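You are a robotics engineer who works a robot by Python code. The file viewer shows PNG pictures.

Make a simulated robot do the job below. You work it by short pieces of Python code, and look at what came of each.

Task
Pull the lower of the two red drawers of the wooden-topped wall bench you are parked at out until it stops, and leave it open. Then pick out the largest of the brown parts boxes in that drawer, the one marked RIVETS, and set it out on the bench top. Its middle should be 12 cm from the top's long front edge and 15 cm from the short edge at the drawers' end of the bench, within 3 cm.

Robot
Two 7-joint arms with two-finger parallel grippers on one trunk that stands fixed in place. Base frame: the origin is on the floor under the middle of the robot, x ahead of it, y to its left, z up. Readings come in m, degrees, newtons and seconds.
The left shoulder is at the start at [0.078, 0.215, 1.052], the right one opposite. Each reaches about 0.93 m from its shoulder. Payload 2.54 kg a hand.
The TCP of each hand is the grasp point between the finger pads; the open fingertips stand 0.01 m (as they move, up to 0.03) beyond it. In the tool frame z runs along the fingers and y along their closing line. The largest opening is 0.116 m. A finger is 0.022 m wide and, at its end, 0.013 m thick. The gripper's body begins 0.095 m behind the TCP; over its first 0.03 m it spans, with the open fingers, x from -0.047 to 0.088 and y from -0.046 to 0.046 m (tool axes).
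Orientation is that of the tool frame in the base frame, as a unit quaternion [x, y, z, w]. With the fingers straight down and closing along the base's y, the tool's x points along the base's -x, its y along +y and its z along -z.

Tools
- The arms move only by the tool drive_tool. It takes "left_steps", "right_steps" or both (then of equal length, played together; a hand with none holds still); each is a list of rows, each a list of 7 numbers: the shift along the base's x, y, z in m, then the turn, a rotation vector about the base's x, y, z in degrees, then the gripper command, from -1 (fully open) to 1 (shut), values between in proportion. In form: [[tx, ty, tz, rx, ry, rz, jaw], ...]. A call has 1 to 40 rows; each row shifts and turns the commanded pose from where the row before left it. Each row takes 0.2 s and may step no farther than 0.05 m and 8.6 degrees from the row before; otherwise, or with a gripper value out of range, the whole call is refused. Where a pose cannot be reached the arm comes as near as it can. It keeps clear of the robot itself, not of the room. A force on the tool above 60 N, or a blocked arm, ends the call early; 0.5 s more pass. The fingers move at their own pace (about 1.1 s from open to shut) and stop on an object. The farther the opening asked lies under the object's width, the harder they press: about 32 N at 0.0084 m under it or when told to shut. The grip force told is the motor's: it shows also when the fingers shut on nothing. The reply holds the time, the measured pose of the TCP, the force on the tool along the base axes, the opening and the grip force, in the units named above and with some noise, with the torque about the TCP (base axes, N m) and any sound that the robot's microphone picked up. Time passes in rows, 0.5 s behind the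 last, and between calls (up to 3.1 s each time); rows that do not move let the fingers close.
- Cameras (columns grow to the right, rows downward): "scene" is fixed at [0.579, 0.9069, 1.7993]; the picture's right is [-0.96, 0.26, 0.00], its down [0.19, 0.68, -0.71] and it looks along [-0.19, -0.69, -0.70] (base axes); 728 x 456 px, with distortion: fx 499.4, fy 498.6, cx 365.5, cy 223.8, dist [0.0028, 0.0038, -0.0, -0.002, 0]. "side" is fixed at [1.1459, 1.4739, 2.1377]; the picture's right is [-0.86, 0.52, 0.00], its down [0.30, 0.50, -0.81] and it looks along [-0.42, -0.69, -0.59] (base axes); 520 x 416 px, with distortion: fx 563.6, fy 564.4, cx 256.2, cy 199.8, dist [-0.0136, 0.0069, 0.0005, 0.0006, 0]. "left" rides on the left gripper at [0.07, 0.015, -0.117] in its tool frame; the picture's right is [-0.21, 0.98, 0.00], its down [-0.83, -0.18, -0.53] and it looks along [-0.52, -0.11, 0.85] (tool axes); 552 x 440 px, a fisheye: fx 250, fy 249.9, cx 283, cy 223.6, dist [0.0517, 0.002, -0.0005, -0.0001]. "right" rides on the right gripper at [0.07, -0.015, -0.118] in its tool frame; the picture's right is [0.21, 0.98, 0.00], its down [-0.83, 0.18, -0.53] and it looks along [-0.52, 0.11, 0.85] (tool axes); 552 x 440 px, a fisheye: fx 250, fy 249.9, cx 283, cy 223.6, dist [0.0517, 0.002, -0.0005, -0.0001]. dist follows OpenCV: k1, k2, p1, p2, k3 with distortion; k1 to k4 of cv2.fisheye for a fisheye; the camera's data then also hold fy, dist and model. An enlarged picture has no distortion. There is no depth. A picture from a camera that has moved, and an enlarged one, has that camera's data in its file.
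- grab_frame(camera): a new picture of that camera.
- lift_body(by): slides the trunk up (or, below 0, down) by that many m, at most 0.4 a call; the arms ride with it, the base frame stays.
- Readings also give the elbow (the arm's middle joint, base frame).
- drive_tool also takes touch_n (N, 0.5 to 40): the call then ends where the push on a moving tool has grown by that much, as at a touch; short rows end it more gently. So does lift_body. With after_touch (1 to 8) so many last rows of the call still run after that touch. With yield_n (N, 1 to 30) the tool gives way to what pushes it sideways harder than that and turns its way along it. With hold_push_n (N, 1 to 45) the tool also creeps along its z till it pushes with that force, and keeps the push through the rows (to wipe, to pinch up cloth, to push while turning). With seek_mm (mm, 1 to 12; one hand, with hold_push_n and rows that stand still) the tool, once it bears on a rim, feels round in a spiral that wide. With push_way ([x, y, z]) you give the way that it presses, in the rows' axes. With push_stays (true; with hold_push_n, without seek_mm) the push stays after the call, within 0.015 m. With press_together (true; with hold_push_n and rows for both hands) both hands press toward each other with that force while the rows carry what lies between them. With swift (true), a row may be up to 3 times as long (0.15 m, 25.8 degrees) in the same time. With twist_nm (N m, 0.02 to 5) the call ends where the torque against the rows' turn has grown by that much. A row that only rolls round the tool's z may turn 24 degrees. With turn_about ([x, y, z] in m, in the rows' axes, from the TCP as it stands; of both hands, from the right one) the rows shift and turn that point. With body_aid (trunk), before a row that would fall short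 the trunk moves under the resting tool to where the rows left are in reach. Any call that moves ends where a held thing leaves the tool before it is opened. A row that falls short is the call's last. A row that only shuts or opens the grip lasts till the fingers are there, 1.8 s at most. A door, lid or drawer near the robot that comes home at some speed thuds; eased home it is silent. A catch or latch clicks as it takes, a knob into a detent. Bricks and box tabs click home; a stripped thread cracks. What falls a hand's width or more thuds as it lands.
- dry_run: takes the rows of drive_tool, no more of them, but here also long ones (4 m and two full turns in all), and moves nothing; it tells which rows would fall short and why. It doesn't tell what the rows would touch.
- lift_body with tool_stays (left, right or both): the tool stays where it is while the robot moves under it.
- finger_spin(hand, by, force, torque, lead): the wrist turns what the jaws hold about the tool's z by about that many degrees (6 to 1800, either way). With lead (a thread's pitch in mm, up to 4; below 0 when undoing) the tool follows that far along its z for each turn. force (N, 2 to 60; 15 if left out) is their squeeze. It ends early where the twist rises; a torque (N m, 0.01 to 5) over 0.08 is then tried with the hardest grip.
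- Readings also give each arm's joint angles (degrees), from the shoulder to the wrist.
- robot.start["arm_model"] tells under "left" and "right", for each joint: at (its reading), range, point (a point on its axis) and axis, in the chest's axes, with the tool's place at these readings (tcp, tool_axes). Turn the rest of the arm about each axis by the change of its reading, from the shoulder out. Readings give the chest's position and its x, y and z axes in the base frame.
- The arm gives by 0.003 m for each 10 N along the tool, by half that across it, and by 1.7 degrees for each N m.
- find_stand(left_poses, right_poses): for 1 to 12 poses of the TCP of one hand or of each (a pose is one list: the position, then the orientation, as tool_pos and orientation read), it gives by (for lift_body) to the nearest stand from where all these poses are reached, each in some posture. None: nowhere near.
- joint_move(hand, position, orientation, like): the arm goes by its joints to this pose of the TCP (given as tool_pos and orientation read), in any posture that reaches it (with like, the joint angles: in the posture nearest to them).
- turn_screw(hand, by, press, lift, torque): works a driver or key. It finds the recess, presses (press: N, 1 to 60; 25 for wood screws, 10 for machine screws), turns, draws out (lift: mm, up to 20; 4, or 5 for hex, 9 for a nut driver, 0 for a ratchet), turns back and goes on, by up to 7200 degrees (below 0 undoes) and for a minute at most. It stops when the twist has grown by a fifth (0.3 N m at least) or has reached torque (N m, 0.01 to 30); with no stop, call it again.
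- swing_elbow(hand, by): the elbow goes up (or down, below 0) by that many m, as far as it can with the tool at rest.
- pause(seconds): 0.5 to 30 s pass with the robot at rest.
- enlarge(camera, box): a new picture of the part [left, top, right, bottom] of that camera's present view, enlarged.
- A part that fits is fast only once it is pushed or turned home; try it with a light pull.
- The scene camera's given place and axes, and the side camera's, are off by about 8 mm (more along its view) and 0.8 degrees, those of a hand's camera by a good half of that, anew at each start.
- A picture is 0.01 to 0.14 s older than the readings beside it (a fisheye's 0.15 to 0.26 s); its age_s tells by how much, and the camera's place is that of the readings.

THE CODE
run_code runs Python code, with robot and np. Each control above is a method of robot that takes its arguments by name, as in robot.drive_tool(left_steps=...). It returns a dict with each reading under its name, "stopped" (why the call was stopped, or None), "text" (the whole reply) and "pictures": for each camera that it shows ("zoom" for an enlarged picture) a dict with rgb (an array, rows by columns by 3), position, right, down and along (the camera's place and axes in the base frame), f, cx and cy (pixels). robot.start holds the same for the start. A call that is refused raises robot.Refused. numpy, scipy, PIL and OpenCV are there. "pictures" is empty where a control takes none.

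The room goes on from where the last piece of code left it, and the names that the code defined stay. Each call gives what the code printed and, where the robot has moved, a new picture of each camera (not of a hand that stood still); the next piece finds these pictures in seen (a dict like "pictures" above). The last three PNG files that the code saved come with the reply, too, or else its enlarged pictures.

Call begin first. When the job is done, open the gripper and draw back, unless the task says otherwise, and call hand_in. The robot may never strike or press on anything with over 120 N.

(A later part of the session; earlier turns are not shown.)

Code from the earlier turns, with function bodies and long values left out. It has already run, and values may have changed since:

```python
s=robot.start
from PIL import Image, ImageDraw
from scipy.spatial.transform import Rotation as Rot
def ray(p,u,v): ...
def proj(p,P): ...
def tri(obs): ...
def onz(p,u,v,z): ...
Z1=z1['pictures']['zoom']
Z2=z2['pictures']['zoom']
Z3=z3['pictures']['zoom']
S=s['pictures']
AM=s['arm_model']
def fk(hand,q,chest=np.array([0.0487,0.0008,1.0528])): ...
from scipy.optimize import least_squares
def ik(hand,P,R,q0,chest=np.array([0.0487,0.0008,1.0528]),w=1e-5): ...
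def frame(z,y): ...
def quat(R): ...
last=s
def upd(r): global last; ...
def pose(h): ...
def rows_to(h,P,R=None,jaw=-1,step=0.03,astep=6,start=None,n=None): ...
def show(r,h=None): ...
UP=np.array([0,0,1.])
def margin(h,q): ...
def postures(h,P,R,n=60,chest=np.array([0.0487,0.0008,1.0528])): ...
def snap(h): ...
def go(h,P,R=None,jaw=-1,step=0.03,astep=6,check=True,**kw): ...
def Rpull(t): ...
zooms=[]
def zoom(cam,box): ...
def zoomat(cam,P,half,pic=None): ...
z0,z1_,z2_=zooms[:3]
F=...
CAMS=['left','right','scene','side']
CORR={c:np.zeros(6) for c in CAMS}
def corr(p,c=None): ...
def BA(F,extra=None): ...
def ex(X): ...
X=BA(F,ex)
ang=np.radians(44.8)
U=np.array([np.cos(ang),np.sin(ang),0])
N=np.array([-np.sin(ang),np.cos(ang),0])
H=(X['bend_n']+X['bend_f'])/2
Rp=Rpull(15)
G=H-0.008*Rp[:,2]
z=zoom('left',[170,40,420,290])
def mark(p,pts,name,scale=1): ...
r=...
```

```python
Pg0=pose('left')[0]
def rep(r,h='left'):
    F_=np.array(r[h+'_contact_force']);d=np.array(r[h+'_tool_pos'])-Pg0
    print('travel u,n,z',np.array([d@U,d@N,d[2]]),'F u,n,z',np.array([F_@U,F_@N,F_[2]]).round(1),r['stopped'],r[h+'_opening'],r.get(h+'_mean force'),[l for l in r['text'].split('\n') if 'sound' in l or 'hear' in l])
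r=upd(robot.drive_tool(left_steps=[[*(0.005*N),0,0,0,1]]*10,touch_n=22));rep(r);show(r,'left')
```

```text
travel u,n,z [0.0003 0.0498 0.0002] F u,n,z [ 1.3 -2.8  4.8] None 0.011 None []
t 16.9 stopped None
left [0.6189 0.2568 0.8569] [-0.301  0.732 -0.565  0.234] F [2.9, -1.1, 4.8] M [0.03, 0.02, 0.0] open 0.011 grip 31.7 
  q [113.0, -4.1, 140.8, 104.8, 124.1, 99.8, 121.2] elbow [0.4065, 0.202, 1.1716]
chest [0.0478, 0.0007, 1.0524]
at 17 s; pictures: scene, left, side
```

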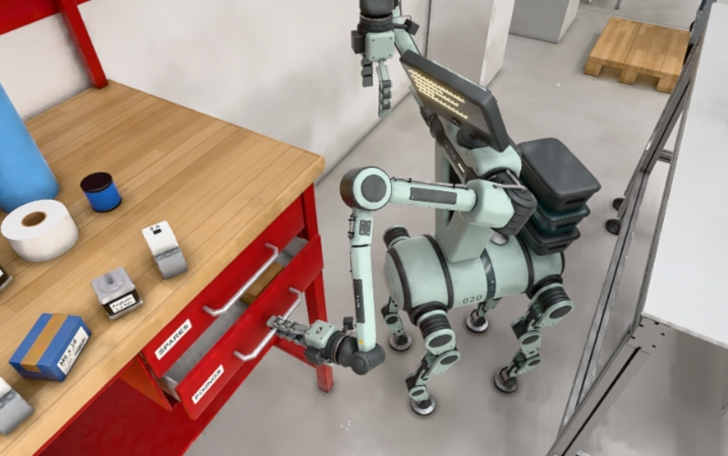

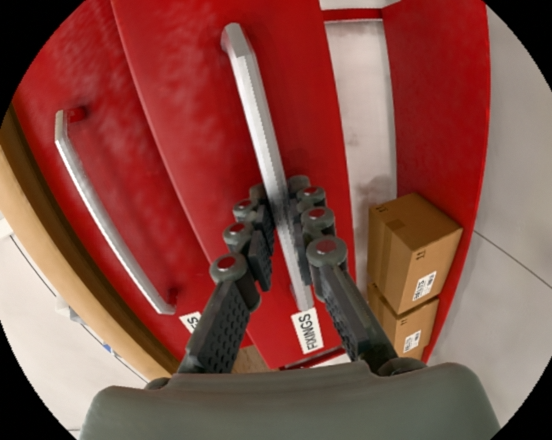

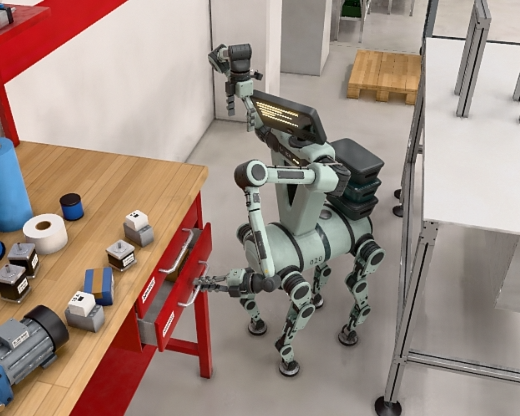

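```python
r=upd(robot.drive_tool(left_steps=[[*(0.005*N),0,0,0,1]]*20,touch_n=10));rep(r)
if not r['stopped']:
    r=upd(robot.drive_tool(left_steps=[[*(0.005*N),0,0,0,1]]*20,touch_n=10));rep(r)
show(r,'left')
```

```text
travel u,n,z [-0.0009  0.1488  0.0002] F u,n,z [ 7.3 -2.3  3.5] None 0.011 None []
travel u,n,z [-0.0008  0.2463  0.0004] F u,n,z [3.5 0.3 2.5] None 0.011 None []
t 25.8 stopped None
left [0.4797 0.3955 0.8571] [-0.3    0.732 -0.565  0.233] F [2.3, 2.7, 2.5] M [-0.06, 0.0, -0.04] open 0.011 grip 31.8 
  q [120.4, 24.3, 133.2, 107.4, 94.0, 103.9, 105.0] elbow [0.355, 0.371, 1.2018]
chest [0.048, 0.0004, 1.053]
at 26 s; pictures: scene, left, side
```

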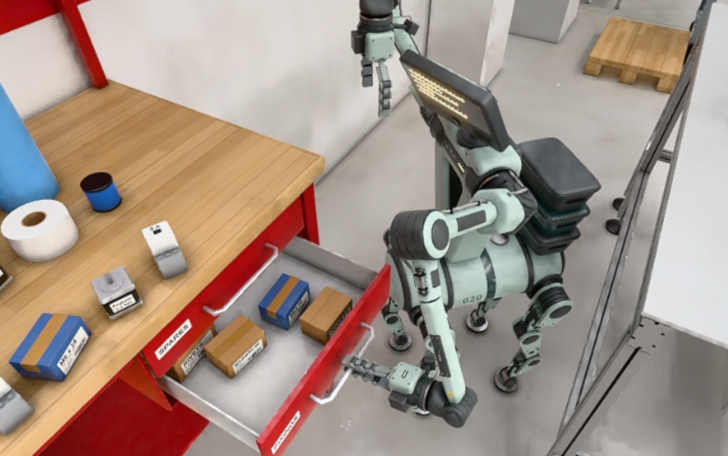

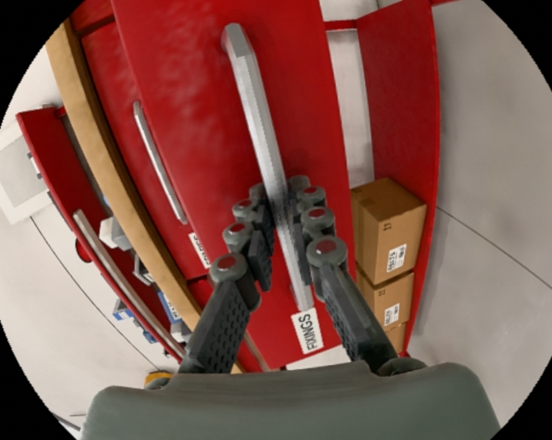

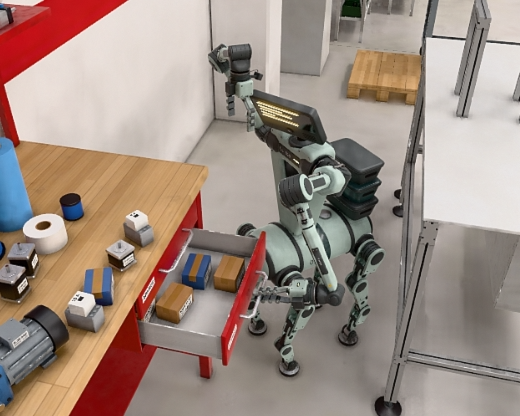

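```python
r=upd(robot.drive_tool(left_steps=[[*(0.004*(N+0.005*U)),0,0,0,1]]*25,touch_n=10));rep(r)
show(r,'left')
```

```text
travel u,n,z [-0.0006  0.3465  0.0008] F u,n,z [ 1.  -2.   6.5] None 0.011 None []
t 31.2 stopped None
left [0.4092 0.4667 0.8575] [-0.3    0.732 -0.566  0.233] F [2.1, -0.7, 6.5] M [-0.04, 0.04, 0.06] open 0.011 grip 32.4 
  q [132.0, 41.7, 127.1, 101.5, 75.8, 98.9, 104.3] elbow [0.2726, 0.4577, 1.2109]
chest [0.0479, -0.0007, 1.052]
at 31 s; pictures: scene, left, side
```

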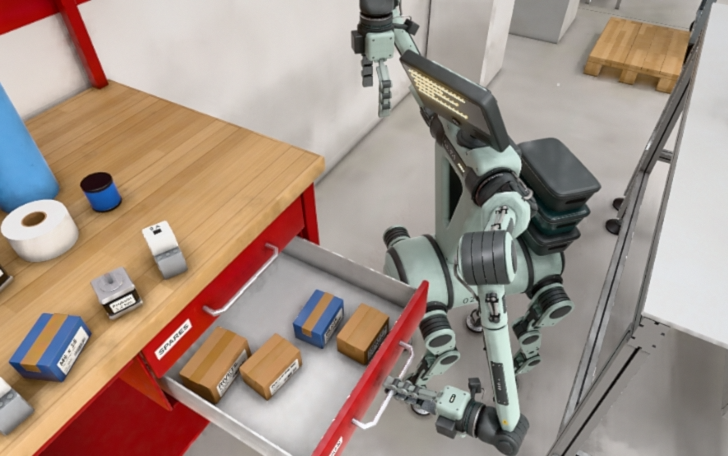

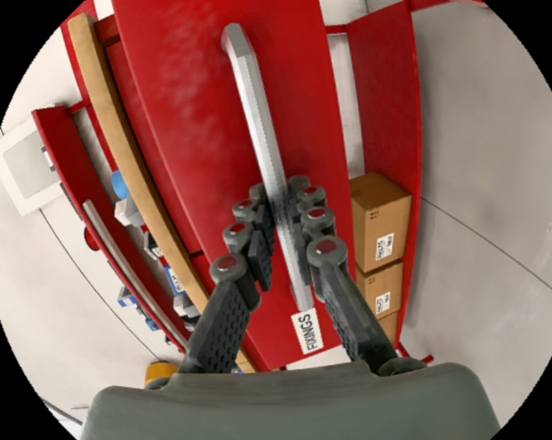

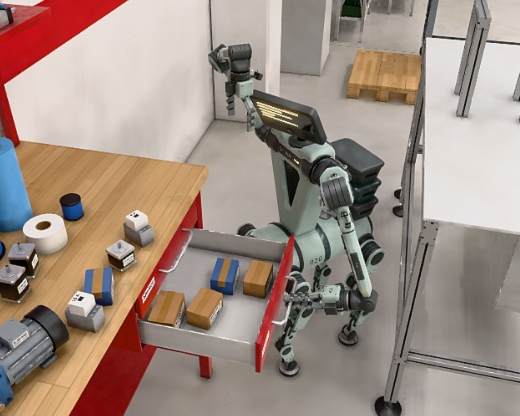

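```python
rows=[[*(0.004*(N+0.005*U)),0,0,0,1]]*25
t=robot.dry_run(left_steps=rows)['text'];print(t)
if 'every row' in t:
    r=upd(robot.drive_tool(left_steps=rows,touch_n=10));rep(r);print(r['text'])
```

```text
every row is in reach
travel u,n,z [-0.0015  0.4475  0.0004] F u,n,z [-5.9 -2.1  4. ] None 0.011 None []
t: 36.6
left_tool_pos: [0.3374, 0.5378, 0.8571]
left_orientation: [-0.301, 0.732, -0.566, 0.231]
left_contact_force: [-2.7, -5.7, 4.0]
left_moment: [-0.08, 0.05, -0.04]
left_opening: 0.011
left_grip_force: 32.2
left_joint angles: [143.9, 55.0, 116.8, 90.4, 62.5, 100.3, 108.3]
left_elbow: [0.1935, 0.5132, 1.1992]
right_tool_pos: [0.3327, 0.0111, 1.2597]
right_orientation: [0.0, 1.0, 0.002, 0.001]
right_contact_force: [0.8, -0.4, 1.2]
right_moment: [0.03, -0.03, 0.0]
right_opening: 0.1161
right_grip_force: 0.0
right_joint angles: [151.5, 14.9, -92.2, 79.1, -31.5, 111.4, -105.0]
right_elbow: [0.2427, -0.2855, 1.3552]
left joints allow a turn about the tool's z of: [290.0, -70.0]
trunk travel left (down, up): [-0.289, 0.0]
chest position: [0.0479, -0.0007, 1.0544]
chest axes: [[1.0, 0.0, 0.0007], [0.0, 1.0, 0.0009], [-0.0007, -0.0009, 1.0]]
at 37 s; pictures: scene, left, side
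```

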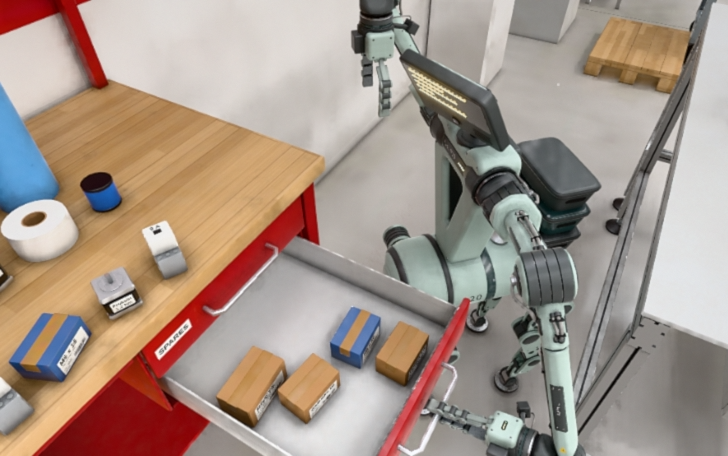

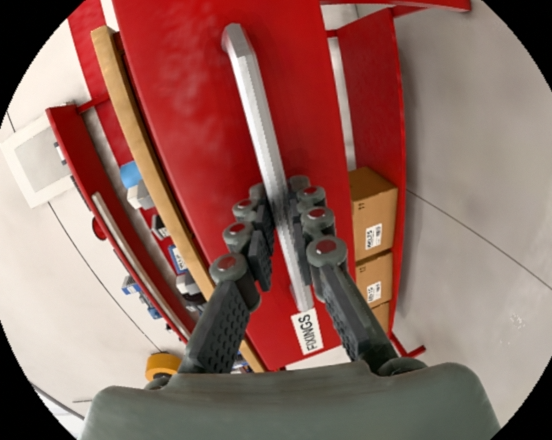

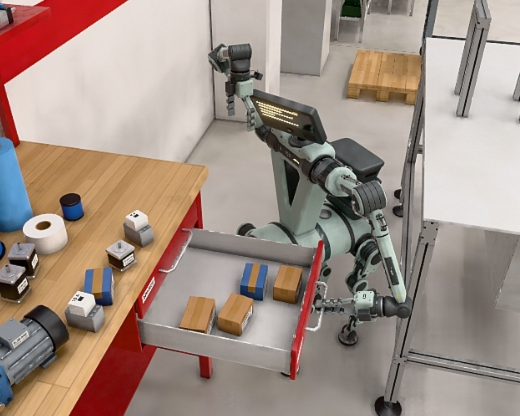

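```python
rows=[[*(0.004*(N+0.005*U)),0,0,0,1]]*20
t=robot.dry_run(left_steps=rows)['text'];print(t)
if 'every row' in t:
    r=upd(robot.drive_tool(left_steps=rows,touch_n=10));rep(r);print(r['text'])
```

```text
every row is in reach
travel u,n,z [-0.0019  0.4564  0.    ] F u,n,z [-3.9 -3.5 -0.1] stopped in row 4 (left hand): the force on the tool changed by as much as was asked; the commanded pose now lies on the row's line, as far along as the tool got 0.011 None []
t: 38.0
left_tool_pos: [0.3308, 0.5438, 0.8567]
left_orientation: [-0.3, 0.732, -0.566, 0.231]
left_contact_force: [-0.3, -5.3, -0.1]
left_moment: [0.06, 0.0, 0.06]
left_opening: 0.011
left_grip_force: 32.4
left_joint angles: [143.9, 55.6, 115.9, 89.4, 62.3, 101.4, 108.2]
left_elbow: [0.1916, 0.5112, 1.1966]
right_tool_pos: [0.3331, 0.0116, 1.2596]
right_orientation: [0.0, 1.0, 0.001, 0.001]
right_contact_force: [-0.1, 0.0, -0.5]
right_moment: [-0.03, 0.0, 0.0]
right_opening: 0.1161
right_grip_force: 0.1
right_joint angles: [151.5, 14.9, -92.2, 79.1, -31.5, 111.4, -105.0]
right_elbow: [0.2427, -0.2855, 1.3552]
left joints allow a turn about the tool's z of: [290.0, -70.0]
trunk travel left (down, up): [-0.29, -0.001]
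chest position: [0.0483, -0.0003, 1.0543]
chest axes: [[1.0, 0.0, 0.0001], [0.0, 1.0, 0.0004], [-0.0001, -0.0004, 1.0]]
stopped in row 4 (left hand): the force on the tool changed by as much as was asked; the commanded pose now lies on the row's line, as far along as the tool got
at 38 s; pictures: scene, left, side
```

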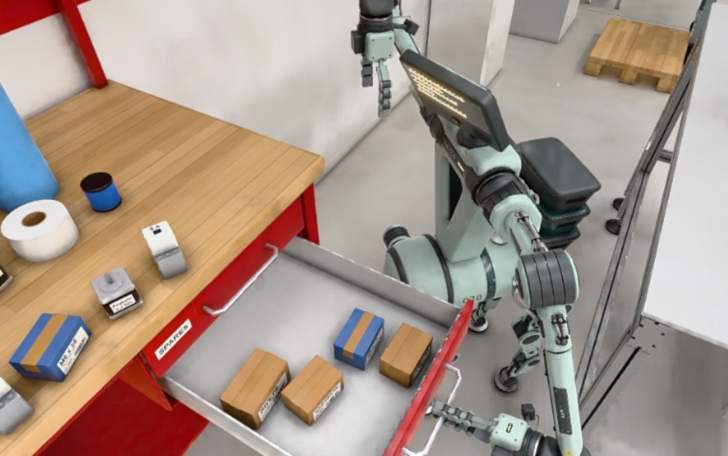

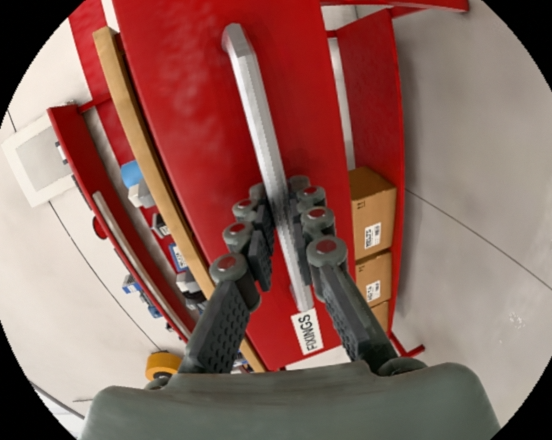

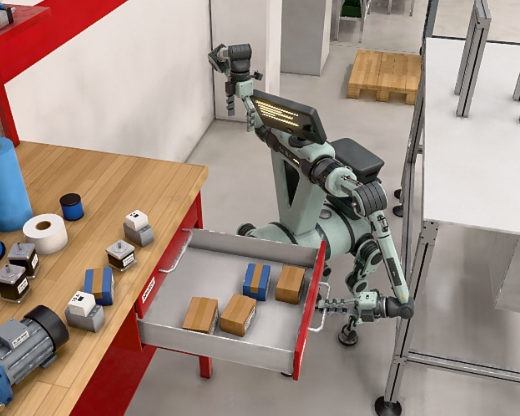

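```python
for i in range(6):
    r=upd(robot.drive_tool(left_steps=[[*(0.0015*N),0,0,0,1]]+[[0,0,0,0,0,0,1]]*4));rep(r)
    f=np.array(r['left_mean force'])@N;print('  mean Fn',round(f,1))
    if f<-14: break
```

```text
travel u,n,z [-0.0019  0.4564  0.    ] F u,n,z [-9.5 -4.3  0.1] None 0.011 [-2.72, -9.75, -0.07] []
  mean Fn -5.0
travel u,n,z [-0.0019  0.4564  0.    ] F u,n,z [-7.7 -7.3 -0.5] None 0.011 [-0.83, -10.12, -0.61] []
  mean Fn -6.6
travel u,n,z [-0.0019  0.4565  0.    ] F u,n,z [ -6.7 -11.8  -0.6] None 0.011 [2.91, -13.17, -0.92] []
  mean Fn -11.4
travel u,n,z [-0.0019  0.4565  0.    ] F u,n,z [ -6.6 -13.2  -1. ] None 0.011 [4.86, -13.83, -1.23] []
  mean Fn -13.2
travel u,n,z [-0.0019  0.4565  0.    ] F u,n,z [ -6.6 -19.   -2.4] None 0.011 [8.66, -17.3, -2.35] []
  mean Fn -18.4
at 44 s; pictures: scene, side
```

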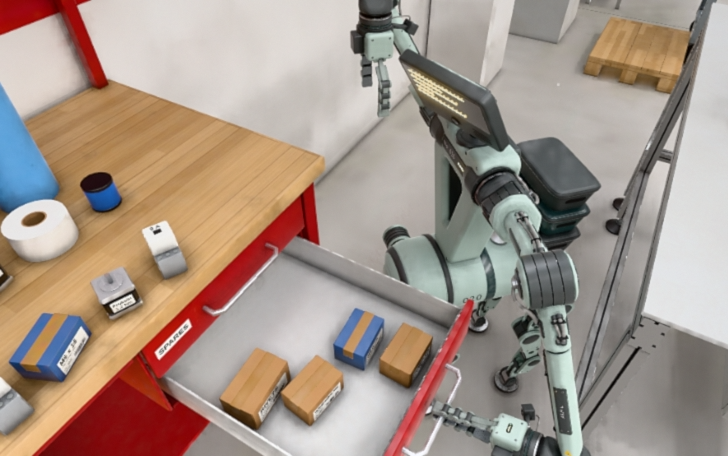

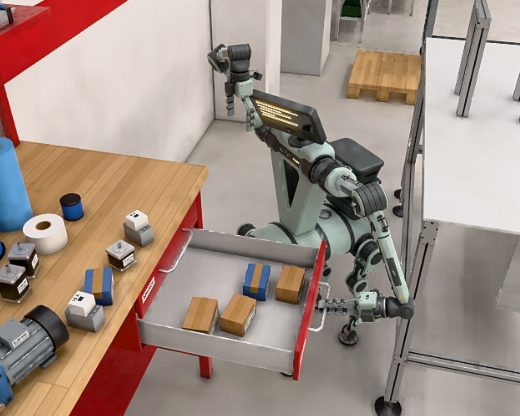

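```python
r=upd(robot.drive_tool(left_steps=[[*(-0.001*N+0.0003*-U),0,0,0,1]]*5+[[0,0,0,0,0,0,1]]*2));rep(r)
r=upd(robot.drive_tool(left_steps=[[0,0,0,0,0,0,0.6],[0,0,0,0,0,0,0.0],[0,0,0,0,0,0,0.0]]));rep(r)
rows=[[*(-0.01*Rp[:,2]),0,0,0,0]]*6
print(robot.dry_run(left_steps=rows)['text'])
r=upd(robot.drive_tool(left_steps=rows,touch_n=8));rep(r);show(r,'left')
zoom('scene',[200,290,460,450]);zoom('side',[160,240,330,370])
```

```text
travel u,n,z [-0.0019  0.4565  0.    ] F u,n,z [-4.4 -7.9 -0.5] None 0.011 [2.5, -7.59, -0.93] []
travel u,n,z [-0.002   0.4565 -0.0001] F u,n,z [ 0.9 -0.4  0.2] None 0.0585 [0.08, 0.09, -0.04] []
every row is in reach
travel u,n,z [-0.0016  0.5175  0.0148] F u,n,z [-0.1  0.6  0. ] None 0.0585 None []
t 50.9 stopped None
left [0.288  0.5874 0.8715] [-0.303  0.731 -0.565  0.234] F [-0.5, 0.3, 0.0] M [0.04, 0.01, 0.01] open 0.0585 grip 0.1 
  q [149.3, 59.8, 107.1, 81.5, 59.3, 107.6, 110.8] elbow [0.1623, 0.525, 1.1863]
chest [0.0489, -0.0006, 1.054]
zoom 4 scene (453, 728, 3) 1399.5 462.5 -183.5
zoom 5 side (417, 520, 3) 1722.0 294.2 -112.8
at 51 s; pictures: scene, left, side, 067_zoom.png, 068_zoom.png
```

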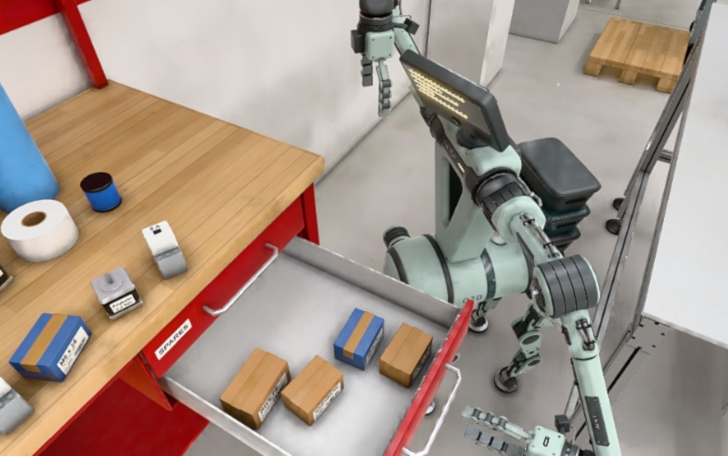

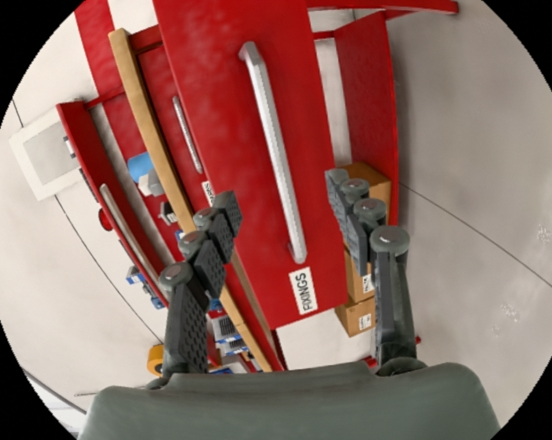

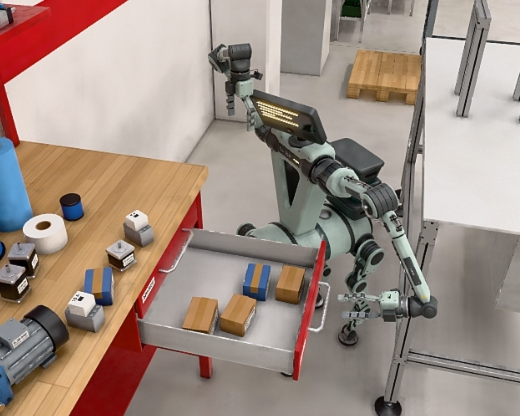

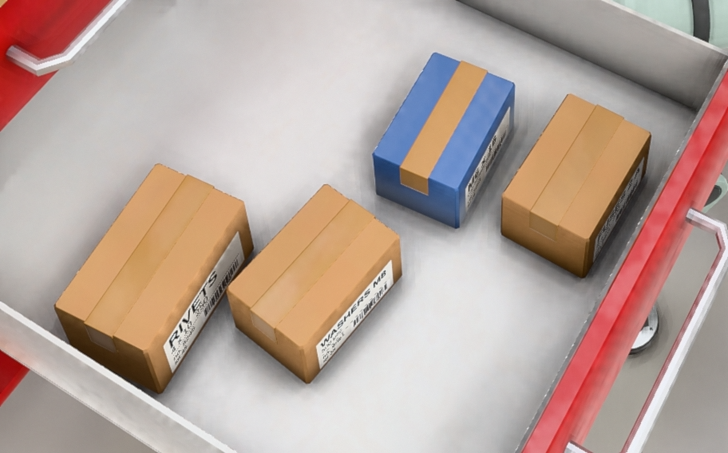

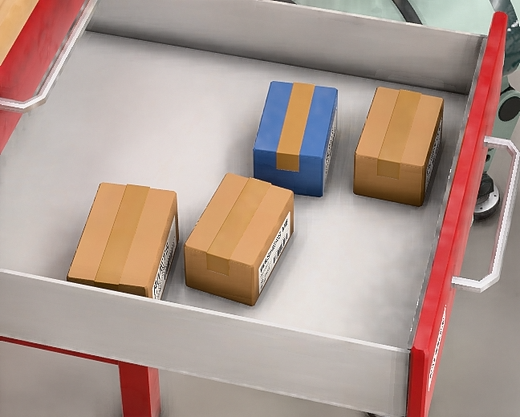

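```python
z4,z5=zooms[4],zooms[5]
O=X['lbn'].copy();O[2]=0
def un(P): d=np.array(P)-O;return np.array([d@U,d@N,d[2]])
def W(u,n,z): return O+u*U+n*N+z*UP
def tric(obs): return tri([(corr(p),u,v) for p,u,v in obs])
RB=[[(z4,157,163),(z5,99,183)],[(z4,243,202),(z5,177,192)],[(z4,147,350),(z5,152,288)],[(z4,55,304),(z5,68,277)]]
WB=[[(z4,326,184),(z5,226,173)],[(z4,400,236),(z5,294,192)],[(z4,303,348),(z5,255,265)],[(z4,228,290),(z5,185,243)],[(z4,309,383),(z5,254,306)]]
for B in (RB,WB):
    for o in B:
        P,e=tric(o);print(P,un(P),e)
print('corner',un(X['corner']))
r=go('left',pose('left')[0]+0.17*UP-0.0*N,Rpull(40),jaw=0.0)
```

```text
[0.6734 0.2978 0.8622] [0.3083 0.089  0.8622] [0.0002, 0.0002]
[0.6135 0.3527 0.8671] [0.3044 0.1702 0.8671] [0.0014, 0.0014]
[0.6933 0.45   0.8672] [0.4296 0.183  0.8672] [0.0029, 0.0029]
[0.7546 0.396  0.8645] [0.4351 0.1015 0.8645] [0.0009, 0.0009]
[0.5508 0.3438 0.8525] [0.2537 0.208  0.8525] [0.0, 0.0]
[0.5051 0.4025 0.8532] [0.2626 0.2819 0.8532] [0.0013, 0.0013]
[0.5899 0.4699 0.8571] [0.3703 0.27   0.8571] [0.0011, 0.0011]
[0.6353 0.4134 0.8596] [0.3627 0.1978 0.8596] [0.0005, 0.0005]
[0.5908 0.4678 0.7955] [0.3694 0.2679 0.7955] [0.001, 0.001]
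corner [-0.0754  0.0254  1.0964]
t 52.6 stopped None
left [0.2898 0.5886 1.0411] [-0.345  0.84  -0.389  0.157] F [0.7, -0.2, -0.9] M [-0.03, -0.02, 0.01] open 0.0585 grip 0.0 
  q [149.7, 28.9, 90.7, 87.2, 57.7, 110.6, 120.8] elbow [0.2271, 0.3999, 1.3105]
chest [0.0488, -0.0003, 1.0543]
at 53 s; pictures: scene, left, side
```

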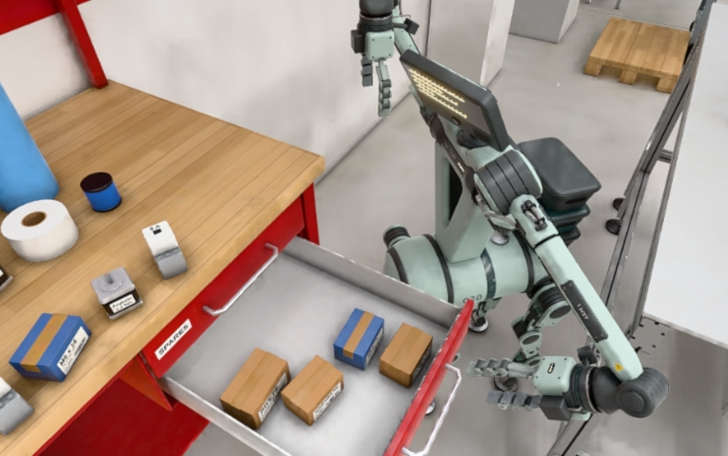

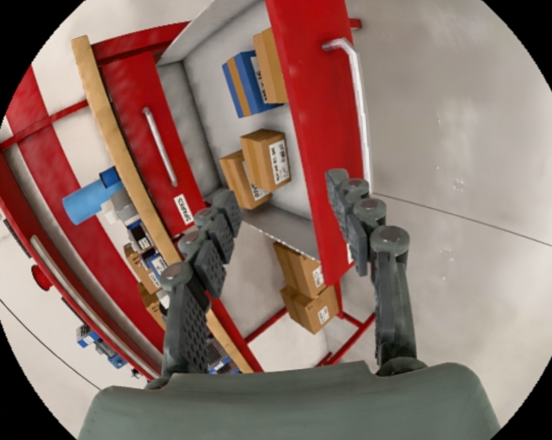

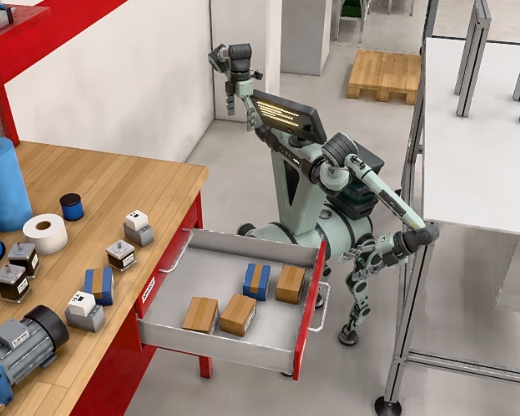

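```python
Bc=W(0.369,0.136,0.865)
def Rtop(lean,yaw=0):
    Rz=Rot.from_euler('z',yaw,degrees=True).as_matrix()
    t=np.radians(lean);return Rz@frame(-UP*np.cos(t)+U*np.sin(t),N)
go('left',W(0.36,0.33,1.03),Rpull(70),jaw=-1);upd(robot.pause(seconds=0.5));snap('left');zoomat('left',W(0.34,0.19,0.85),70)
go('left',W(0.40,0.19,0.99),Rtop(0),jaw=-1);upd(robot.pause(seconds=0.5));snap('left');zoomat('left',W(0.34,0.19,0.85),105)
go('left',W(0.30,0.15,0.99),Rtop(10),jaw=-1);upd(robot.pause(seconds=0.5));snap('left');zoomat('left',W(0.34,0.19,0.85),95)
```

```text
t 55.7 stopped None
left [0.5389 0.5059 1.0296] [-0.374  0.911 -0.161  0.068] F [-0.8, -0.3, -0.1] M [0.01, -0.02, -0.03] open 0.1158 grip 0.0 
  q [128.7, 2.1, 106.5, 76.3, 66.3, 93.8, 153.8] elbow [0.3546, 0.2478, 1.2673]
chest [0.0489, -0.0005, 1.0547]
zoom 6 left (552, 552, 3) 778.8 489.6 613.1
NOT MOVED: left hand would fall short: row 5, 6 (row 5: joint 7 at its end (1 is at the shoulder); short by 0.006 m and 1.0 degrees; another posture of the arm reaches the last pose; with body_aid the robot looks for a place from which the rows are in reach)
zoom 7 left (552, 552, 3) 469.6 431.5 519.0
t 59.5 stopped None
left [0.6246 0.3343 0.9899] [-0.379  0.921  0.034  0.081] F [1.0, 0.5, -0.3] M [0.02, 0.0, 0.06] open 0.1158 grip 0.0 
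  q [85.7, -23.9, 54.3, 80.9, 102.0, 112.6, 172.7] elbow [0.4059, 0.0877, 1.043]
chest [0.0492, -0.0006, 1.0545]
zoom 8 left (552, 552, 3) 588.5 153.8 481.2
at 60 s; pictures: scene, left, side, 077_zoom.png, 081_zoom.png, 086_zoom.png
```

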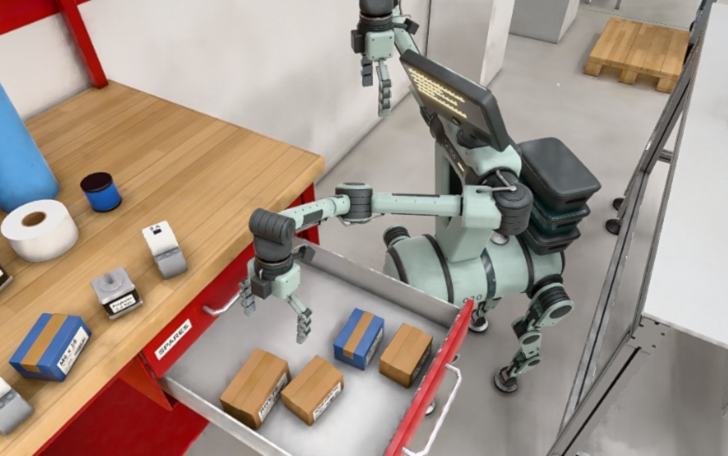

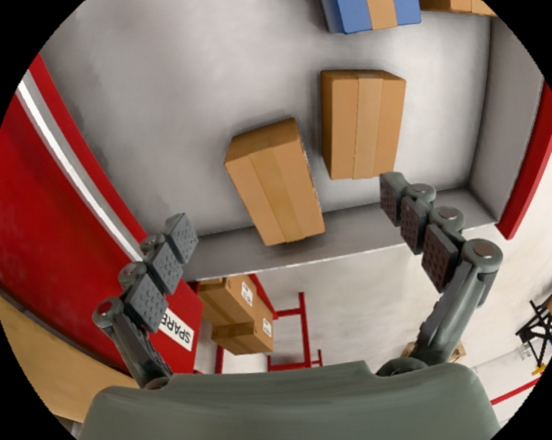

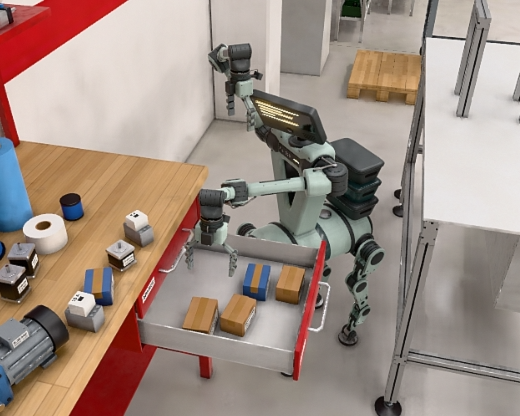

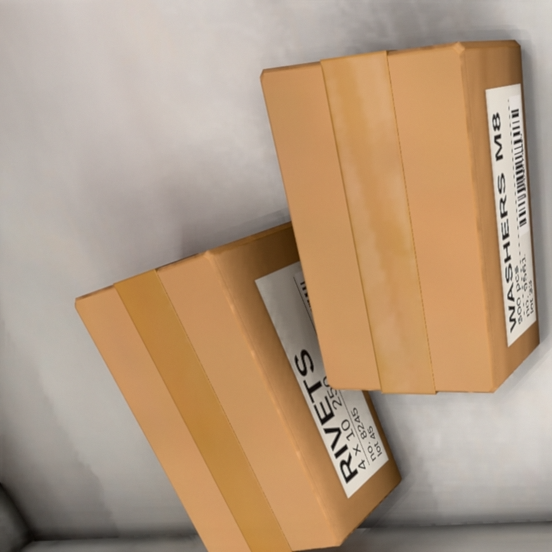

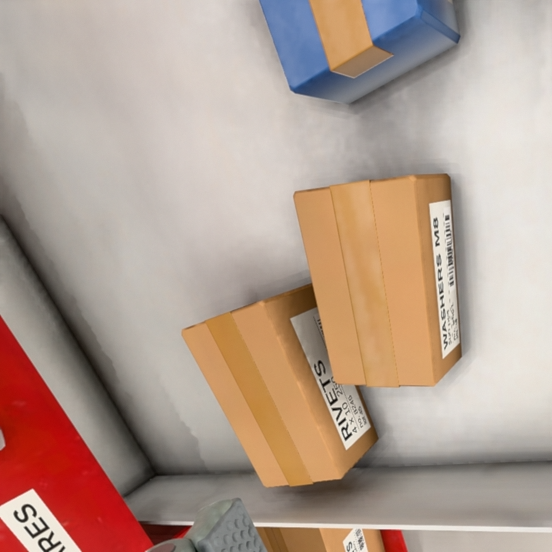

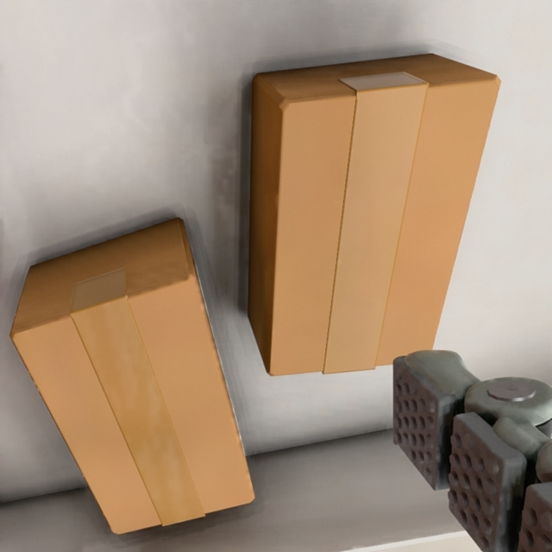

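```python
z6,z7,z8=zooms[6:9]
F['rA']=RB[0]+[(z6,76,299),(z8,11,335)]
F['rB']=RB[1]+[(z6,213,252),(z8,196,277)]
F['rC']=RB[2]+[(z6,340,545),(z8,255,500)]
F['rD']=RB[3]+[(z7,265,486),(z8,114,533)]
F['wA']=WB[0]+[(z6,261,71),(z8,283,100)]
F['wB']=WB[1]+[(z6,463,44),(z8,500,78)]
F['wC']=WB[2]+[(z6,494,391)]
F['wD']=WB[3]+[(z6,326,388),(z8,269,375)]
F['rC0']=[(z4,160,393),(z6,401,479)]
F['wC0']=WB[4]+[(z6,539,342)]
F['corner']=F['corner'][:3]
X=BA(F,ex)
for k in X:
    if k[0] in 'rw' and k[1]!='o': print(k,un(X[k]))
ch=np.array(last['chest position'])
for flip in (0,1):
  for lean in (15,25):
    R=Rtop(lean)@(Rot.from_euler('z',180,degrees=True).as_matrix() if flip else np.eye(3))
    for nm,P in(('pick',W(0.369,0.136,0.85)),('lift',W(0.33,0.16,1.2)),('place',W(0.075,-0.093,1.15)),('above',W(0.075,-0.093,1.2))):
        ps=postures('left',P,R,14)
        print('flip',flip,'lean',lean,nm)
        for m,q,e in ps[:3]: print('   ',round(m),q.round(0),un(e))
```

```text
left [-0.3044  0.0814 -0.2471] [-0.0002 -0.0014  0.0011]
right [-0. -0. -0.] [-0. -0.  0.]
scene [ 0.0282 -0.7481 -0.0588] [-0.0056  0.0057 -0.0207]
side [ 0.1597 -0.0107 -0.0259] [-0.0045 -0.0006 -0.0007]
ltn [0.52   0.0184 0.9168] [2.5, 1.4, 3.3]
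lbn [0.5186 0.0179 0.7926] [2.8, 1.9, 1.6]
lbf [0.8602 0.3567 0.792 ] [0.3, 0.3, 3.0, 1.3, 1.6]
ltf [0.8604 0.3547 0.9177] [0.5, 0.9, 1.1, 1.4, 1.6, 1.3]
utn [0.5196 0.0186 1.0459] [1.1, 1.5, 2.9]
root_n [0.6145 0.1215 0.8562] [0.5, 0.8, 0.3, 0.9]
root_f [0.7577 0.2615 0.8563] [0.7, 0.6, 0.7, 0.9, 1.2]
bend_n [0.5999 0.1539 0.8543] [2.8, 0.7, 2.9, 1.1]
bend_f [0.7237 0.2736 0.8532] [0.6, 0.7, 2.2, 1.8, 1.5, 2.5]
ubend_n [0.6011 0.1557 0.9862] [2.7, 0.3, 1.1, 2.7]
ubend_f [0.7223 0.2752 0.9842] [1.6, 0.3, 1.9]
foot [ 0.5044 -0.0179 -0.0001] [0.4, 0.6]
corner [ 0.4489 -0.0192  1.0988] [0.8, 0.3, 0.3]
lab_l [0.8174 0.3174 0.8545] [0.5, 0.5, 0.9, 1.0, 1.1, 0.4]
lab_u [0.8172 0.3174 0.9844] [0.5, 0.9, 0.3, 0.3, 0.5, 0.7]
rA [0.6765 0.3036 0.869 ] [0.8, 2.6, 2.7, 1.9]
rB [0.6164 0.3543 0.8689] [2.0, 0.3, 2.0, 1.2]
rC [0.6983 0.4514 0.8703] [1.7, 3.5, 0.7, 0.7]
rD [0.7583 0.4001 0.8702] [0.9, 0.6, 0.8, 0.1]
wA [0.5542 0.3471 0.8584] [1.0, 1.7, 1.0, 0.6]
wB [0.5096 0.4047 0.8572] [0.9, 0.6, 1.4, 3.1]
wC [0.594  0.4711 0.8603] [1.0, 1.0, 0.9]
wD [0.6392 0.4128 0.861 ] [3.8, 0.7, 1.1, 0.7]
rC0 [0.7001 0.4503 0.8005] [0.8, 0.6]
wC0 [0.5944 0.4704 0.7998] [0.3, 0.2, 0.3]
rA [0.3145 0.091  0.869 ]
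rB [0.3077 0.1693 0.8689]
rC [0.4341 0.1805 0.8703]
rD [0.4405 0.1018 0.8702]
wA [0.2584 0.208  0.8584]
wB [0.2674 0.2803 0.8572]
wC [0.3741 0.2679 0.8603]
wD [0.3651 0.1947 0.861 ]
rC0 [0.4347 0.1784 0.8005]
wC0 [0.3738 0.2672 0.7998]
flip 0 lean 15 pick
    26 [  90.   48.  -85.   74. -106.   89. -109.] [0.1791 0.4503 1.0525]
    19 [  80.   47.  -68.   74. -115.   96. -112.] [0.1768 0.4439 1.0139]
    16 [ 116.   42. -131.   74.  100.  -69.   72.] [0.1621 0.4326 1.1592]
flip 0 lean 15 lift
    4 [ 133.   32. -107.   48.  -81.  111. -125.] [0.1111 0.4087 1.256 ]
    2 [ 130.   33. -100.   48.   93. -113.   55.] [0.1177 0.4056 1.2459]
    0 [ 128.   33.  -95.   48.  -90.  115. -124.] [0.1218 0.4028 1.2389]
flip 0 lean 15 place
    0 [ 120.   -2.  -84.   42.   91. -115.   87.] [0.0185 0.2138 1.229 ]
flip 0 lean 15 above
    1 [ 129.  -11. -105.   22.  110. -114.   75.] [-0.044   0.1996  1.2626]
    0 [ 128.  -11.  -99.   22.  104. -115.   75.] [-0.041   0.1981  1.2588]
    0 [ 128.  -11.  -99.   22.  -76.  115. -105.] [-0.041   0.1981  1.2589]
flip 0 lean 25 pick
    22 [  78.   49.  -70.   83. -123.   93. -106.] [0.1762 0.4591 1.0091]
    18 [  73.   47.  -62.   83. -128.   97. -108.] [0.1729 0.4538 0.9874]
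    8 [  52.   -5.   20.   83.  -33. -107.   15.] [0.0169 0.2303 0.8549]
flip 0 lean 25 lift
    6 [ 131.   37.  -99.   62.  -93.  109. -118.] [0.1245 0.4335 1.24  ]
    4 [ 108.  -17.   52.   62.  -84. -111.   -3.] [-0.008   0.1628  1.1699]
    0 [ -36.  147.   54.   62.  -74.   98. -119.] [0.0875 0.4431 1.2889]
flip 0 lean 25 place
    7 [127.  -2. -99.  50. -81. 108. -89.] [0.0071 0.2299 1.2592]
    1 [121.  -1. -86.  50. -94. 114. -89.] [0.0208 0.2186 1.2329]
    0 [120.  -2. -84.  50. -96. 115. -89.] [0.0223 0.2164 1.2283]
flip 0 lean 25 above
    11 [ 137.  -10. -124.   36.  -57.  104. -101.] [-0.0568  0.2255  1.2964]
    10 [ 141.  -13. -136.   36.  135. -101.   76.] [-0.0759  0.226   1.305 ]
    0 [126.  -7. -90.  36. -91. 115. -98.] [-0.0184  0.2101  1.2576]
flip 1 lean 15 pick
    35 [ 104.   47. -108.   74.  -93.   80.   72.] [0.175  0.4481 1.1061]
    30 [  96.   48.  -96.   74.   80.  -85. -108.] [0.1782 0.4509 1.0767]
    22 [  84.   47.  -76.   74.   69.  -93. -111.] [0.1783 0.4475 1.0305]
flip 1 lean 15 lift
    11 [137. -12. 118.  48.  42.  95.  12.] [-0.0362  0.2408  1.2996]
    0 [ 128.   33.  -96.   48.   91. -115. -124.] [0.1207 0.4036 1.2408]
    0 [128.  33. -95.  48. -90. 115.  56.] [0.1215 0.403  1.2394]
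flip 1 lean 15 place
    8 [ 128.   -3. -106.   42.  113. -107.  -95.] [-0.0009  0.2279  1.2638]
    0 [ 120.   -2.  -84.   42.   92. -115.  -93.] [0.0183 0.214  1.2295]
    0 [120.  -2. -84.  42. -89. 115.  87.] [0.0185 0.2137 1.2289]
flip 1 lean 15 above
    0 [128. -11. -99.  22. -76. 115.  75.] [-0.0412  0.1981  1.259 ]
flip 1 lean 25 pick
    24 [  82.   50.  -76.   83. -120.   91.   76.] [0.1776 0.4616 1.0237]
    6 [  55.   34.  -28.   83. -154.  109.   56.] [0.1392 0.4035 0.8972]
    6 [-57. 141.  37.  83. -86.  60.  83.] [0.1487 0.4265 1.1935]
flip 1 lean 25 lift
    18 [ 144.   33. -128.   62.  107.  -97. -120.] [0.0842 0.4429 1.2925]
    16 [ 143.   34. -123.   62.  -76.   99.   61.] [0.091  0.4431 1.2851]
    7 [146. -16. 132.  62.  29.  77.  14.] [-0.0866  0.2511  1.3288]
flip 1 lean 25 place
    14 [ 133.   -4. -114.   50.  -67.  101.   89.] [-0.0162  0.2386  1.2854]
    3 [ 144.  -13. -144.   50.  -36.   90.   80.] [-0.0838  0.2395  1.3192]
    0 [120.  -2. -84.  50. -96. 115.  91.] [0.0223 0.2164 1.2283]
flip 1 lean 25 above
    7 [ 142.  -14. -140.   36.  -40.  100.   75.] [-0.0829  0.2254  1.307 ]
    5 [ 131.   -8. -105.   36.  104. -110.  -98.] [-0.0323  0.2193  1.2771]
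    3 [129.  -7. -99.  36. -82. 112.  82.] [-0.0259  0.2159  1.2695]
at 60 s; pictures: none, as the robot has not moved
```

```python
T=un(np.array([-0.0854,0.5032,0.993]));print('table',T)
print('items',[un(onz(corr(Z1),u,v,1.098)) for u,v in((250,226),(285,211),(232,190),(168,288),(218,266),(162,108))])
OB={'top':([-0.085,-0.75,1.045],[1.5,0.03,1.10]),'body':([-0.05,-0.7,0],[0.5,0.0,1.05]),'handle':([0.13,0,0.975],[0.36,0.05,0.995]),
'drawer':([0,0,0.79],[0.48,0.505,0.92]),'table':([-1.5,T[1]-0.01,0],[T[0]+0.01,2,1.0]),'items':([0.27,-0.7,1.1],[1.5,-0.01,1.19])}
def dbox(p,b): return np.linalg.norm(np.maximum(0,np.maximum(np.array(b[0])-p,p-np.array(b[1]))))
def clear(h,q,fingers=True):
    ch=np.array(last['chest position']);p,R,pts=fk(h,q,ch);sp=[]
    for a in np.linspace(0,1,6): sp+=[('upper',pts[1]*(1-a)+pts[3]*a,0.06),('fore',pts[3]*(1-a)+pts[5]*a,0.055)]
    for d in(0.11,0.15,0.2): sp.append(('hand',p-d*R[:,2],0.06))
    sp.append(('cam',p+R@[0.075,0,-0.13],0.04))
    if fingers:
        for y in(-0.07,0.07):
            for z in(0,-0.05): sp.append(('finger',p+R@[0,y,z],0.02))
    return min((round(dbox(un(c),b)-r,3),n,k) for n,c,r in sp for k,b in OB.items())
def simj(h,q0,q1,n=9,pr=True):
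    for a in np.linspace(0,1,n):
        q=np.array(q0)*(1-a)+np.array(q1)*a;p,R,pts=fk(h,q,np.array(last['chest position']))
        if pr: print(round(a,2),un(p),'elbow',un(pts[3]),clear(h,q))
qn=np.array(last['left_joint angles'])
qa=np.array([135,8,106.5,70,60,90,140.])
simj('left',qn,qa)
# arm high and fairly straight
for qb in ([130,30,110,40,60,50,90.],):
    qb=np.array(qb);print('to b');simj('left',qa,qb,5)
    Pb,Rb,_=fk('left',qb,np.array(last['chest position']));print(Pb,Rb)
    for m,q,e in postures('left',Pb,Rb,25)[:14]: print('   ',round(m),q.round(0),un(e))
```

```text
table [-0.0854  0.7694  0.993 ]
items [array([ 0.3787, -0.0231,  1.098 ]), array([ 0.34  , -0.0034,  1.098 ]), array([ 0.3482, -0.0871,  1.098 ]), array([ 0.4897, -0.036 ,  1.098 ]), array([ 0.4399, -0.0106,  1.098 ]), array([ 0.2877, -0.2933,  1.098 ])]
0.0 [0.3001 0.1497 0.9911] elbow [-0.0295  0.1288  1.0422] (np.float64(0.01), 'finger', 'handle')
0.12 [0.3265 0.1938 1.011 ] elbow [-0.007   0.1404  1.0756] (np.float64(0.05), 'upper', 'top')
0.25 [0.3462 0.236  1.0274] elbow [0.0121 0.1559 1.1103] (np.float64(0.066), 'upper', 'top')
0.38 [0.3602 0.2748 1.0401] elbow [0.0274 0.1753 1.1452] (np.float64(0.092), 'upper', 'top')
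0.5 [0.3699 0.3087 1.0495] elbow [0.039  0.1985 1.1794] (np.float64(0.103), 'finger', 'drawer')
0.62 [0.3767 0.3367 1.0563] elbow [0.047  0.2252 1.2122] (np.float64(0.107), 'finger', 'drawer')
0.75 [0.3816 0.3583 1.0618] elbow [0.0514 0.2551 1.2426] (np.float64(0.109), 'finger', 'drawer')
0.88 [0.3857 0.3734 1.0674] elbow [0.0525 0.2877 1.27  ] (np.float64(0.111), 'finger', 'drawer')
1.0 [0.3898 0.3823 1.0745] elbow [0.0507 0.3225 1.2938] (np.float64(0.115), 'finger', 'drawer')
to b
0.0 [0.3898 0.3823 1.0745] elbow [0.0507 0.3225 1.2938] (np.float64(0.115), 'finger', 'drawer')
0.25 [0.4558 0.4137 1.0739] elbow [0.0734 0.346  1.2825] (np.float64(0.128), 'finger', 'drawer')
0.5 [0.5179 0.4474 1.081 ] elbow [0.0935 0.3706 1.2694] (np.float64(0.131), 'finger', 'drawer')
0.75 [0.5739 0.4834 1.0962] elbow [0.1108 0.3963 1.2545] (np.float64(0.136), 'finger', 'drawer')
1.0 [0.6216 0.5217 1.1191] elbow [0.1252 0.4228 1.2382] (np.float64(0.145), 'upper', 'drawer')
[0.5909 0.8256 1.1191] [[-0.8298  0.0827  0.5519]
 [ 0.4096  0.762   0.5016]
 [-0.379   0.6423 -0.6662]]
    38 [121.  28.  92.  40.  84.  58.  87.] [0.1394 0.3992 1.2066]
    38 [129.  30. 109.  40.  62.  51.  90.] [0.1262 0.4207 1.2356]
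    38 [ 99.  64. -44.  40.  42. -77. -55.] [0.1603 0.5558 1.0928]
    38 [110.  67. -70.  40.  56. -73. -51.] [0.151  0.5738 1.1121]
    38 [118.  68. -85.  40.  64. -70. -49.] [0.1455 0.5811 1.1247]
    38 [ 126.   68. -101.   40.   72.  -67.  -48.] [0.14   0.5861 1.1382]
    36 [ 97.  38.  39.  40. -34. -79. -83.] [0.1746 0.4218 1.101 ]
    34 [ 91.  58. -17.  40.  23. -81. -61.] [0.1703 0.524  1.0763]
    33 [ 91.  46.  17.  40. -10. -82. -74.] [0.178  0.4615 1.0773]
    26 [-32. 121.  23.  40. 108. -54. -48.] [0.1184 0.581  1.2   ]
    25 [ 136.   66. -122.   40.   83.  -63.  -47.] [0.1323 0.5893 1.1584]
    23 [-30. 124.  12.  40. 118. -51. -50.] [0.1141 0.5727 1.2147]
    17 [  95.   62.  -32.   40. -147.   79.  123.] [0.1651 0.5426 1.0841]
    15 [-30. 132. -11.  40. 145. -45. -57.] [0.1078 0.5439 1.2427]
at 60 s; pictures: none, as the robot has not moved
```

```python
ch=np.array(last['chest position'])
from scipy.optimize import minimize
def best(h,P,R,q0):
    rg=np.array(AM[h]['range'])
    def f(q):
        p,r,_=fk(h,q,ch)
        m=np.minimum(q-rg[:,0],rg[:,1]-q)
        return np.r_[100*(p-P),30*Rot.from_matrix(r@R.T).as_rotvec(),0.05*np.exp(-m/15),1e-4*(q-q0)]
    r=least_squares(f,np.clip(q0,rg[:,0]+1,rg[:,1]-1),bounds=(rg[:,0],rg[:,1]),max_nfev=150);return r.x,np.linalg.norm(r.fun[:6])/100
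FL=Rot.from_euler('z',180,degrees=True).as_matrix()
for nm,seed in(('q3<0',np.array([110,40,-110,70,-90,80,70.])),('q3>0',np.array([120,-5,125,70,40,70,10.]))):
  for lean in (20,30):
    print(nm,'lean',lean)
    for n2,P,yaw in(('pick',W(0.376,0.136,0.85),5),('lift',W(0.35,0.16,1.0),5),('lift2',W(0.25,0.14,1.19),0),('above',W(0.075,-0.093,1.19),0),('place',W(0.075,-0.093,1.15),0),('above-45',W(0.075,-0.093,1.19),-45),('above-90',W(0.075,-0.093,1.19),-90),('place-90',W(0.075,-0.093,1.15),-90)):
        q,e=best('left',P,Rtop(lean,yaw)@FL,seed)
        print('  ',n2,q.round(0),round(e,4),'m',round(margin('left',q)),un(fk('left',q,ch)[2][3]),clear('left',q,False))
```

```text
q3<0 lean 20
   pick [ 102.   47. -107.   76. -100.   80.   80.] 0.0 m 35 [0.1749 0.4458 1.1025] (np.float64(-0.027), 'hand', 'drawer')
   lift [ 124.   47. -115.   79.  -88.   90.   77.] 0.0 m 25 [0.1516 0.4706 1.1869] (np.float64(0.067), 'hand', 'top')
   lift2 [ 147.   33. -124.   72.  -67.  101.   71.] 0.0 m 14 [0.0761 0.4489 1.302 ] (np.float64(0.131), 'hand', 'items')
   above [ 136.   -9. -122.   35.  -55.  105.   79.] 0.0 m 10 [-0.0464  0.2235  1.2919] (np.float64(0.133), 'hand', 'top')
   place [ 135.   -4. -120.   47.  -57.  100.   85.] 0.0 m 15 [-0.023   0.2378  1.2914] (np.float64(0.093), 'hand', 'top')
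   above-45 [ 136.    6. -111.   55.  -59.   92.   45.] 0.0 m 23 [0.0141 0.2871 1.3036] (np.float64(0.133), 'hand', 'top')
   above-90 [ 133.   12. -106.   54.  -51.   90.   -2.] 0.0 m 25 [0.0473 0.303  1.2857] (np.float64(0.133), 'hand', 'top')
   place-90 [ 129.   15. -103.   62.  -56.   86.    2.] 0.0 m 29 [0.0704 0.3119 1.2673] (np.float64(0.093), 'hand', 'top')
q3<0 lean 30
   pick [ 102.   48. -108.   84. -112.   80.   89.] 0.0 m 35 [0.1754 0.4529 1.0987] (np.float64(-0.035), 'hand', 'drawer')
   lift [ 124.   49. -115.   88.  -99.   89.   84.] 0.0 m 26 [0.1524 0.4801 1.1828] (np.float64(0.065), 'hand', 'top')
   lift2 [ 147.   35. -121.   81.  -77.   99.   77.] 0.0 m 16 [0.0788 0.4627 1.2987] (np.float64(0.133), 'hand', 'items')
   above [ 138.   -8. -120.   45.  -64.  101.   84.] 0.0 m 14 [-0.0481  0.2355  1.3035] (np.float64(0.125), 'hand', 'top')
   place [ 136.   -4. -118.   54.  -66.   98.   91.] 0.0 m 17 [-0.0279  0.2429  1.2989] (np.float64(0.085), 'hand', 'top')
   above-45 [ 136.   12. -104.   68.  -72.   86.   54.] 0.0 m 29 [0.0392 0.314  1.2995] (np.float64(0.125), 'hand', 'top')
   above-90 [128.  21. -95.  67. -62.  81.   5.] 0.0 m 34 [0.0887 0.3379 1.2607] (np.float64(0.125), 'hand', 'top')
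   place-90 [124.  24. -94.  74. -66.  78.   9.] 0.0 m 37 [0.1064 0.344  1.2395] (np.float64(0.085), 'hand', 'top')
q3>0 lean 20
   pick [118. -17. 135.  76.  48.  46.  12.] 0.0 m 6 [-0.0167  0.1702  1.1997] (np.float64(-0.027), 'hand', 'drawer')
   lift [135. -17. 136.  79.  36.  57.  14.] 0.0 m 6 [-0.0603  0.208   1.2835] (np.float64(0.067), 'hand', 'top')
   lift2 [154. -22. 139.  72.  27.  80.  18.] 0.0 m 1 [-0.1451  0.2511  1.3429] (np.float64(0.131), 'hand', 'items')
   above [126. -23. 147.   2.  29. 115.  62.] 0.0196 m 0 [-0.0674  0.1659  1.2331] (np.float64(0.13), 'upper', 'top')
   place [123. -23. 147.   2.  28. 114.  62.] 0.0374 m 0 [-0.0603  0.1588  1.2168] (np.float64(0.111), 'hand', 'top')
   above-45 [133. -23. 147.  15.  40. 105.  14.] 0.047 m 0 [-0.0836  0.182   1.264 ] (np.float64(0.158), 'hand', 'top')
   above-90 [140. -23. 147.  36.  54.  99. -41.] 0.0313 m 0 [-0.1039  0.2021  1.2941] (np.float64(0.149), 'hand', 'items')
   place-90 [137. -23. 147.  37.  54.  97. -42.] 0.0488 m 0 [-0.0956  0.1938  1.2826] (np.float64(0.115), 'hand', 'top')
q3>0 lean 30
   pick [121. -20. 140.  84.  44.  31.  16.] 0.0 m 3 [-0.0409  0.1637  1.2107] (np.float64(-0.035), 'hand', 'drawer')
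   lift [139. -21. 141.  88.  32.  43.  18.] 0.0 m 2 [-0.0903  0.2067  1.2945] (np.float64(0.065), 'hand', 'top')
   lift2 [160. -23. 147.  79.  20.  67.  22.] 0.0097 m 0 [-0.1702  0.2679  1.3549] (np.float64(0.133), 'hand', 'items')
   above [126. -23. 147.   2.  23. 112.  59.] 0.0495 m 0 [-0.068   0.1664  1.2343] (np.float64(0.131), 'upper', 'top')
   place [123. -23. 147.   2.  22. 111.  60.] 0.0656 m 0 [-0.0607  0.1592  1.2176] (np.float64(0.114), 'fore', 'top')
   above-45 [131. -23. 147.  10.  37. 101.  17.] 0.0774 m 0 [-0.0801  0.1785  1.258 ] (np.float64(0.157), 'upper', 'top')
   above-90 [144. -23. 147.  47.  61.  92. -48.] 0.0493 m 0 [-0.1164  0.2145  1.3093] (np.float64(0.135), 'hand', 'items')
   place-90 [142. -23. 147.  49.  62.  90. -52.] 0.0657 m 0 [-0.1087  0.2069  1.3002] (np.float64(0.101), 'hand', 'items')
at 60 s; pictures: none, as the robot has not moved
```

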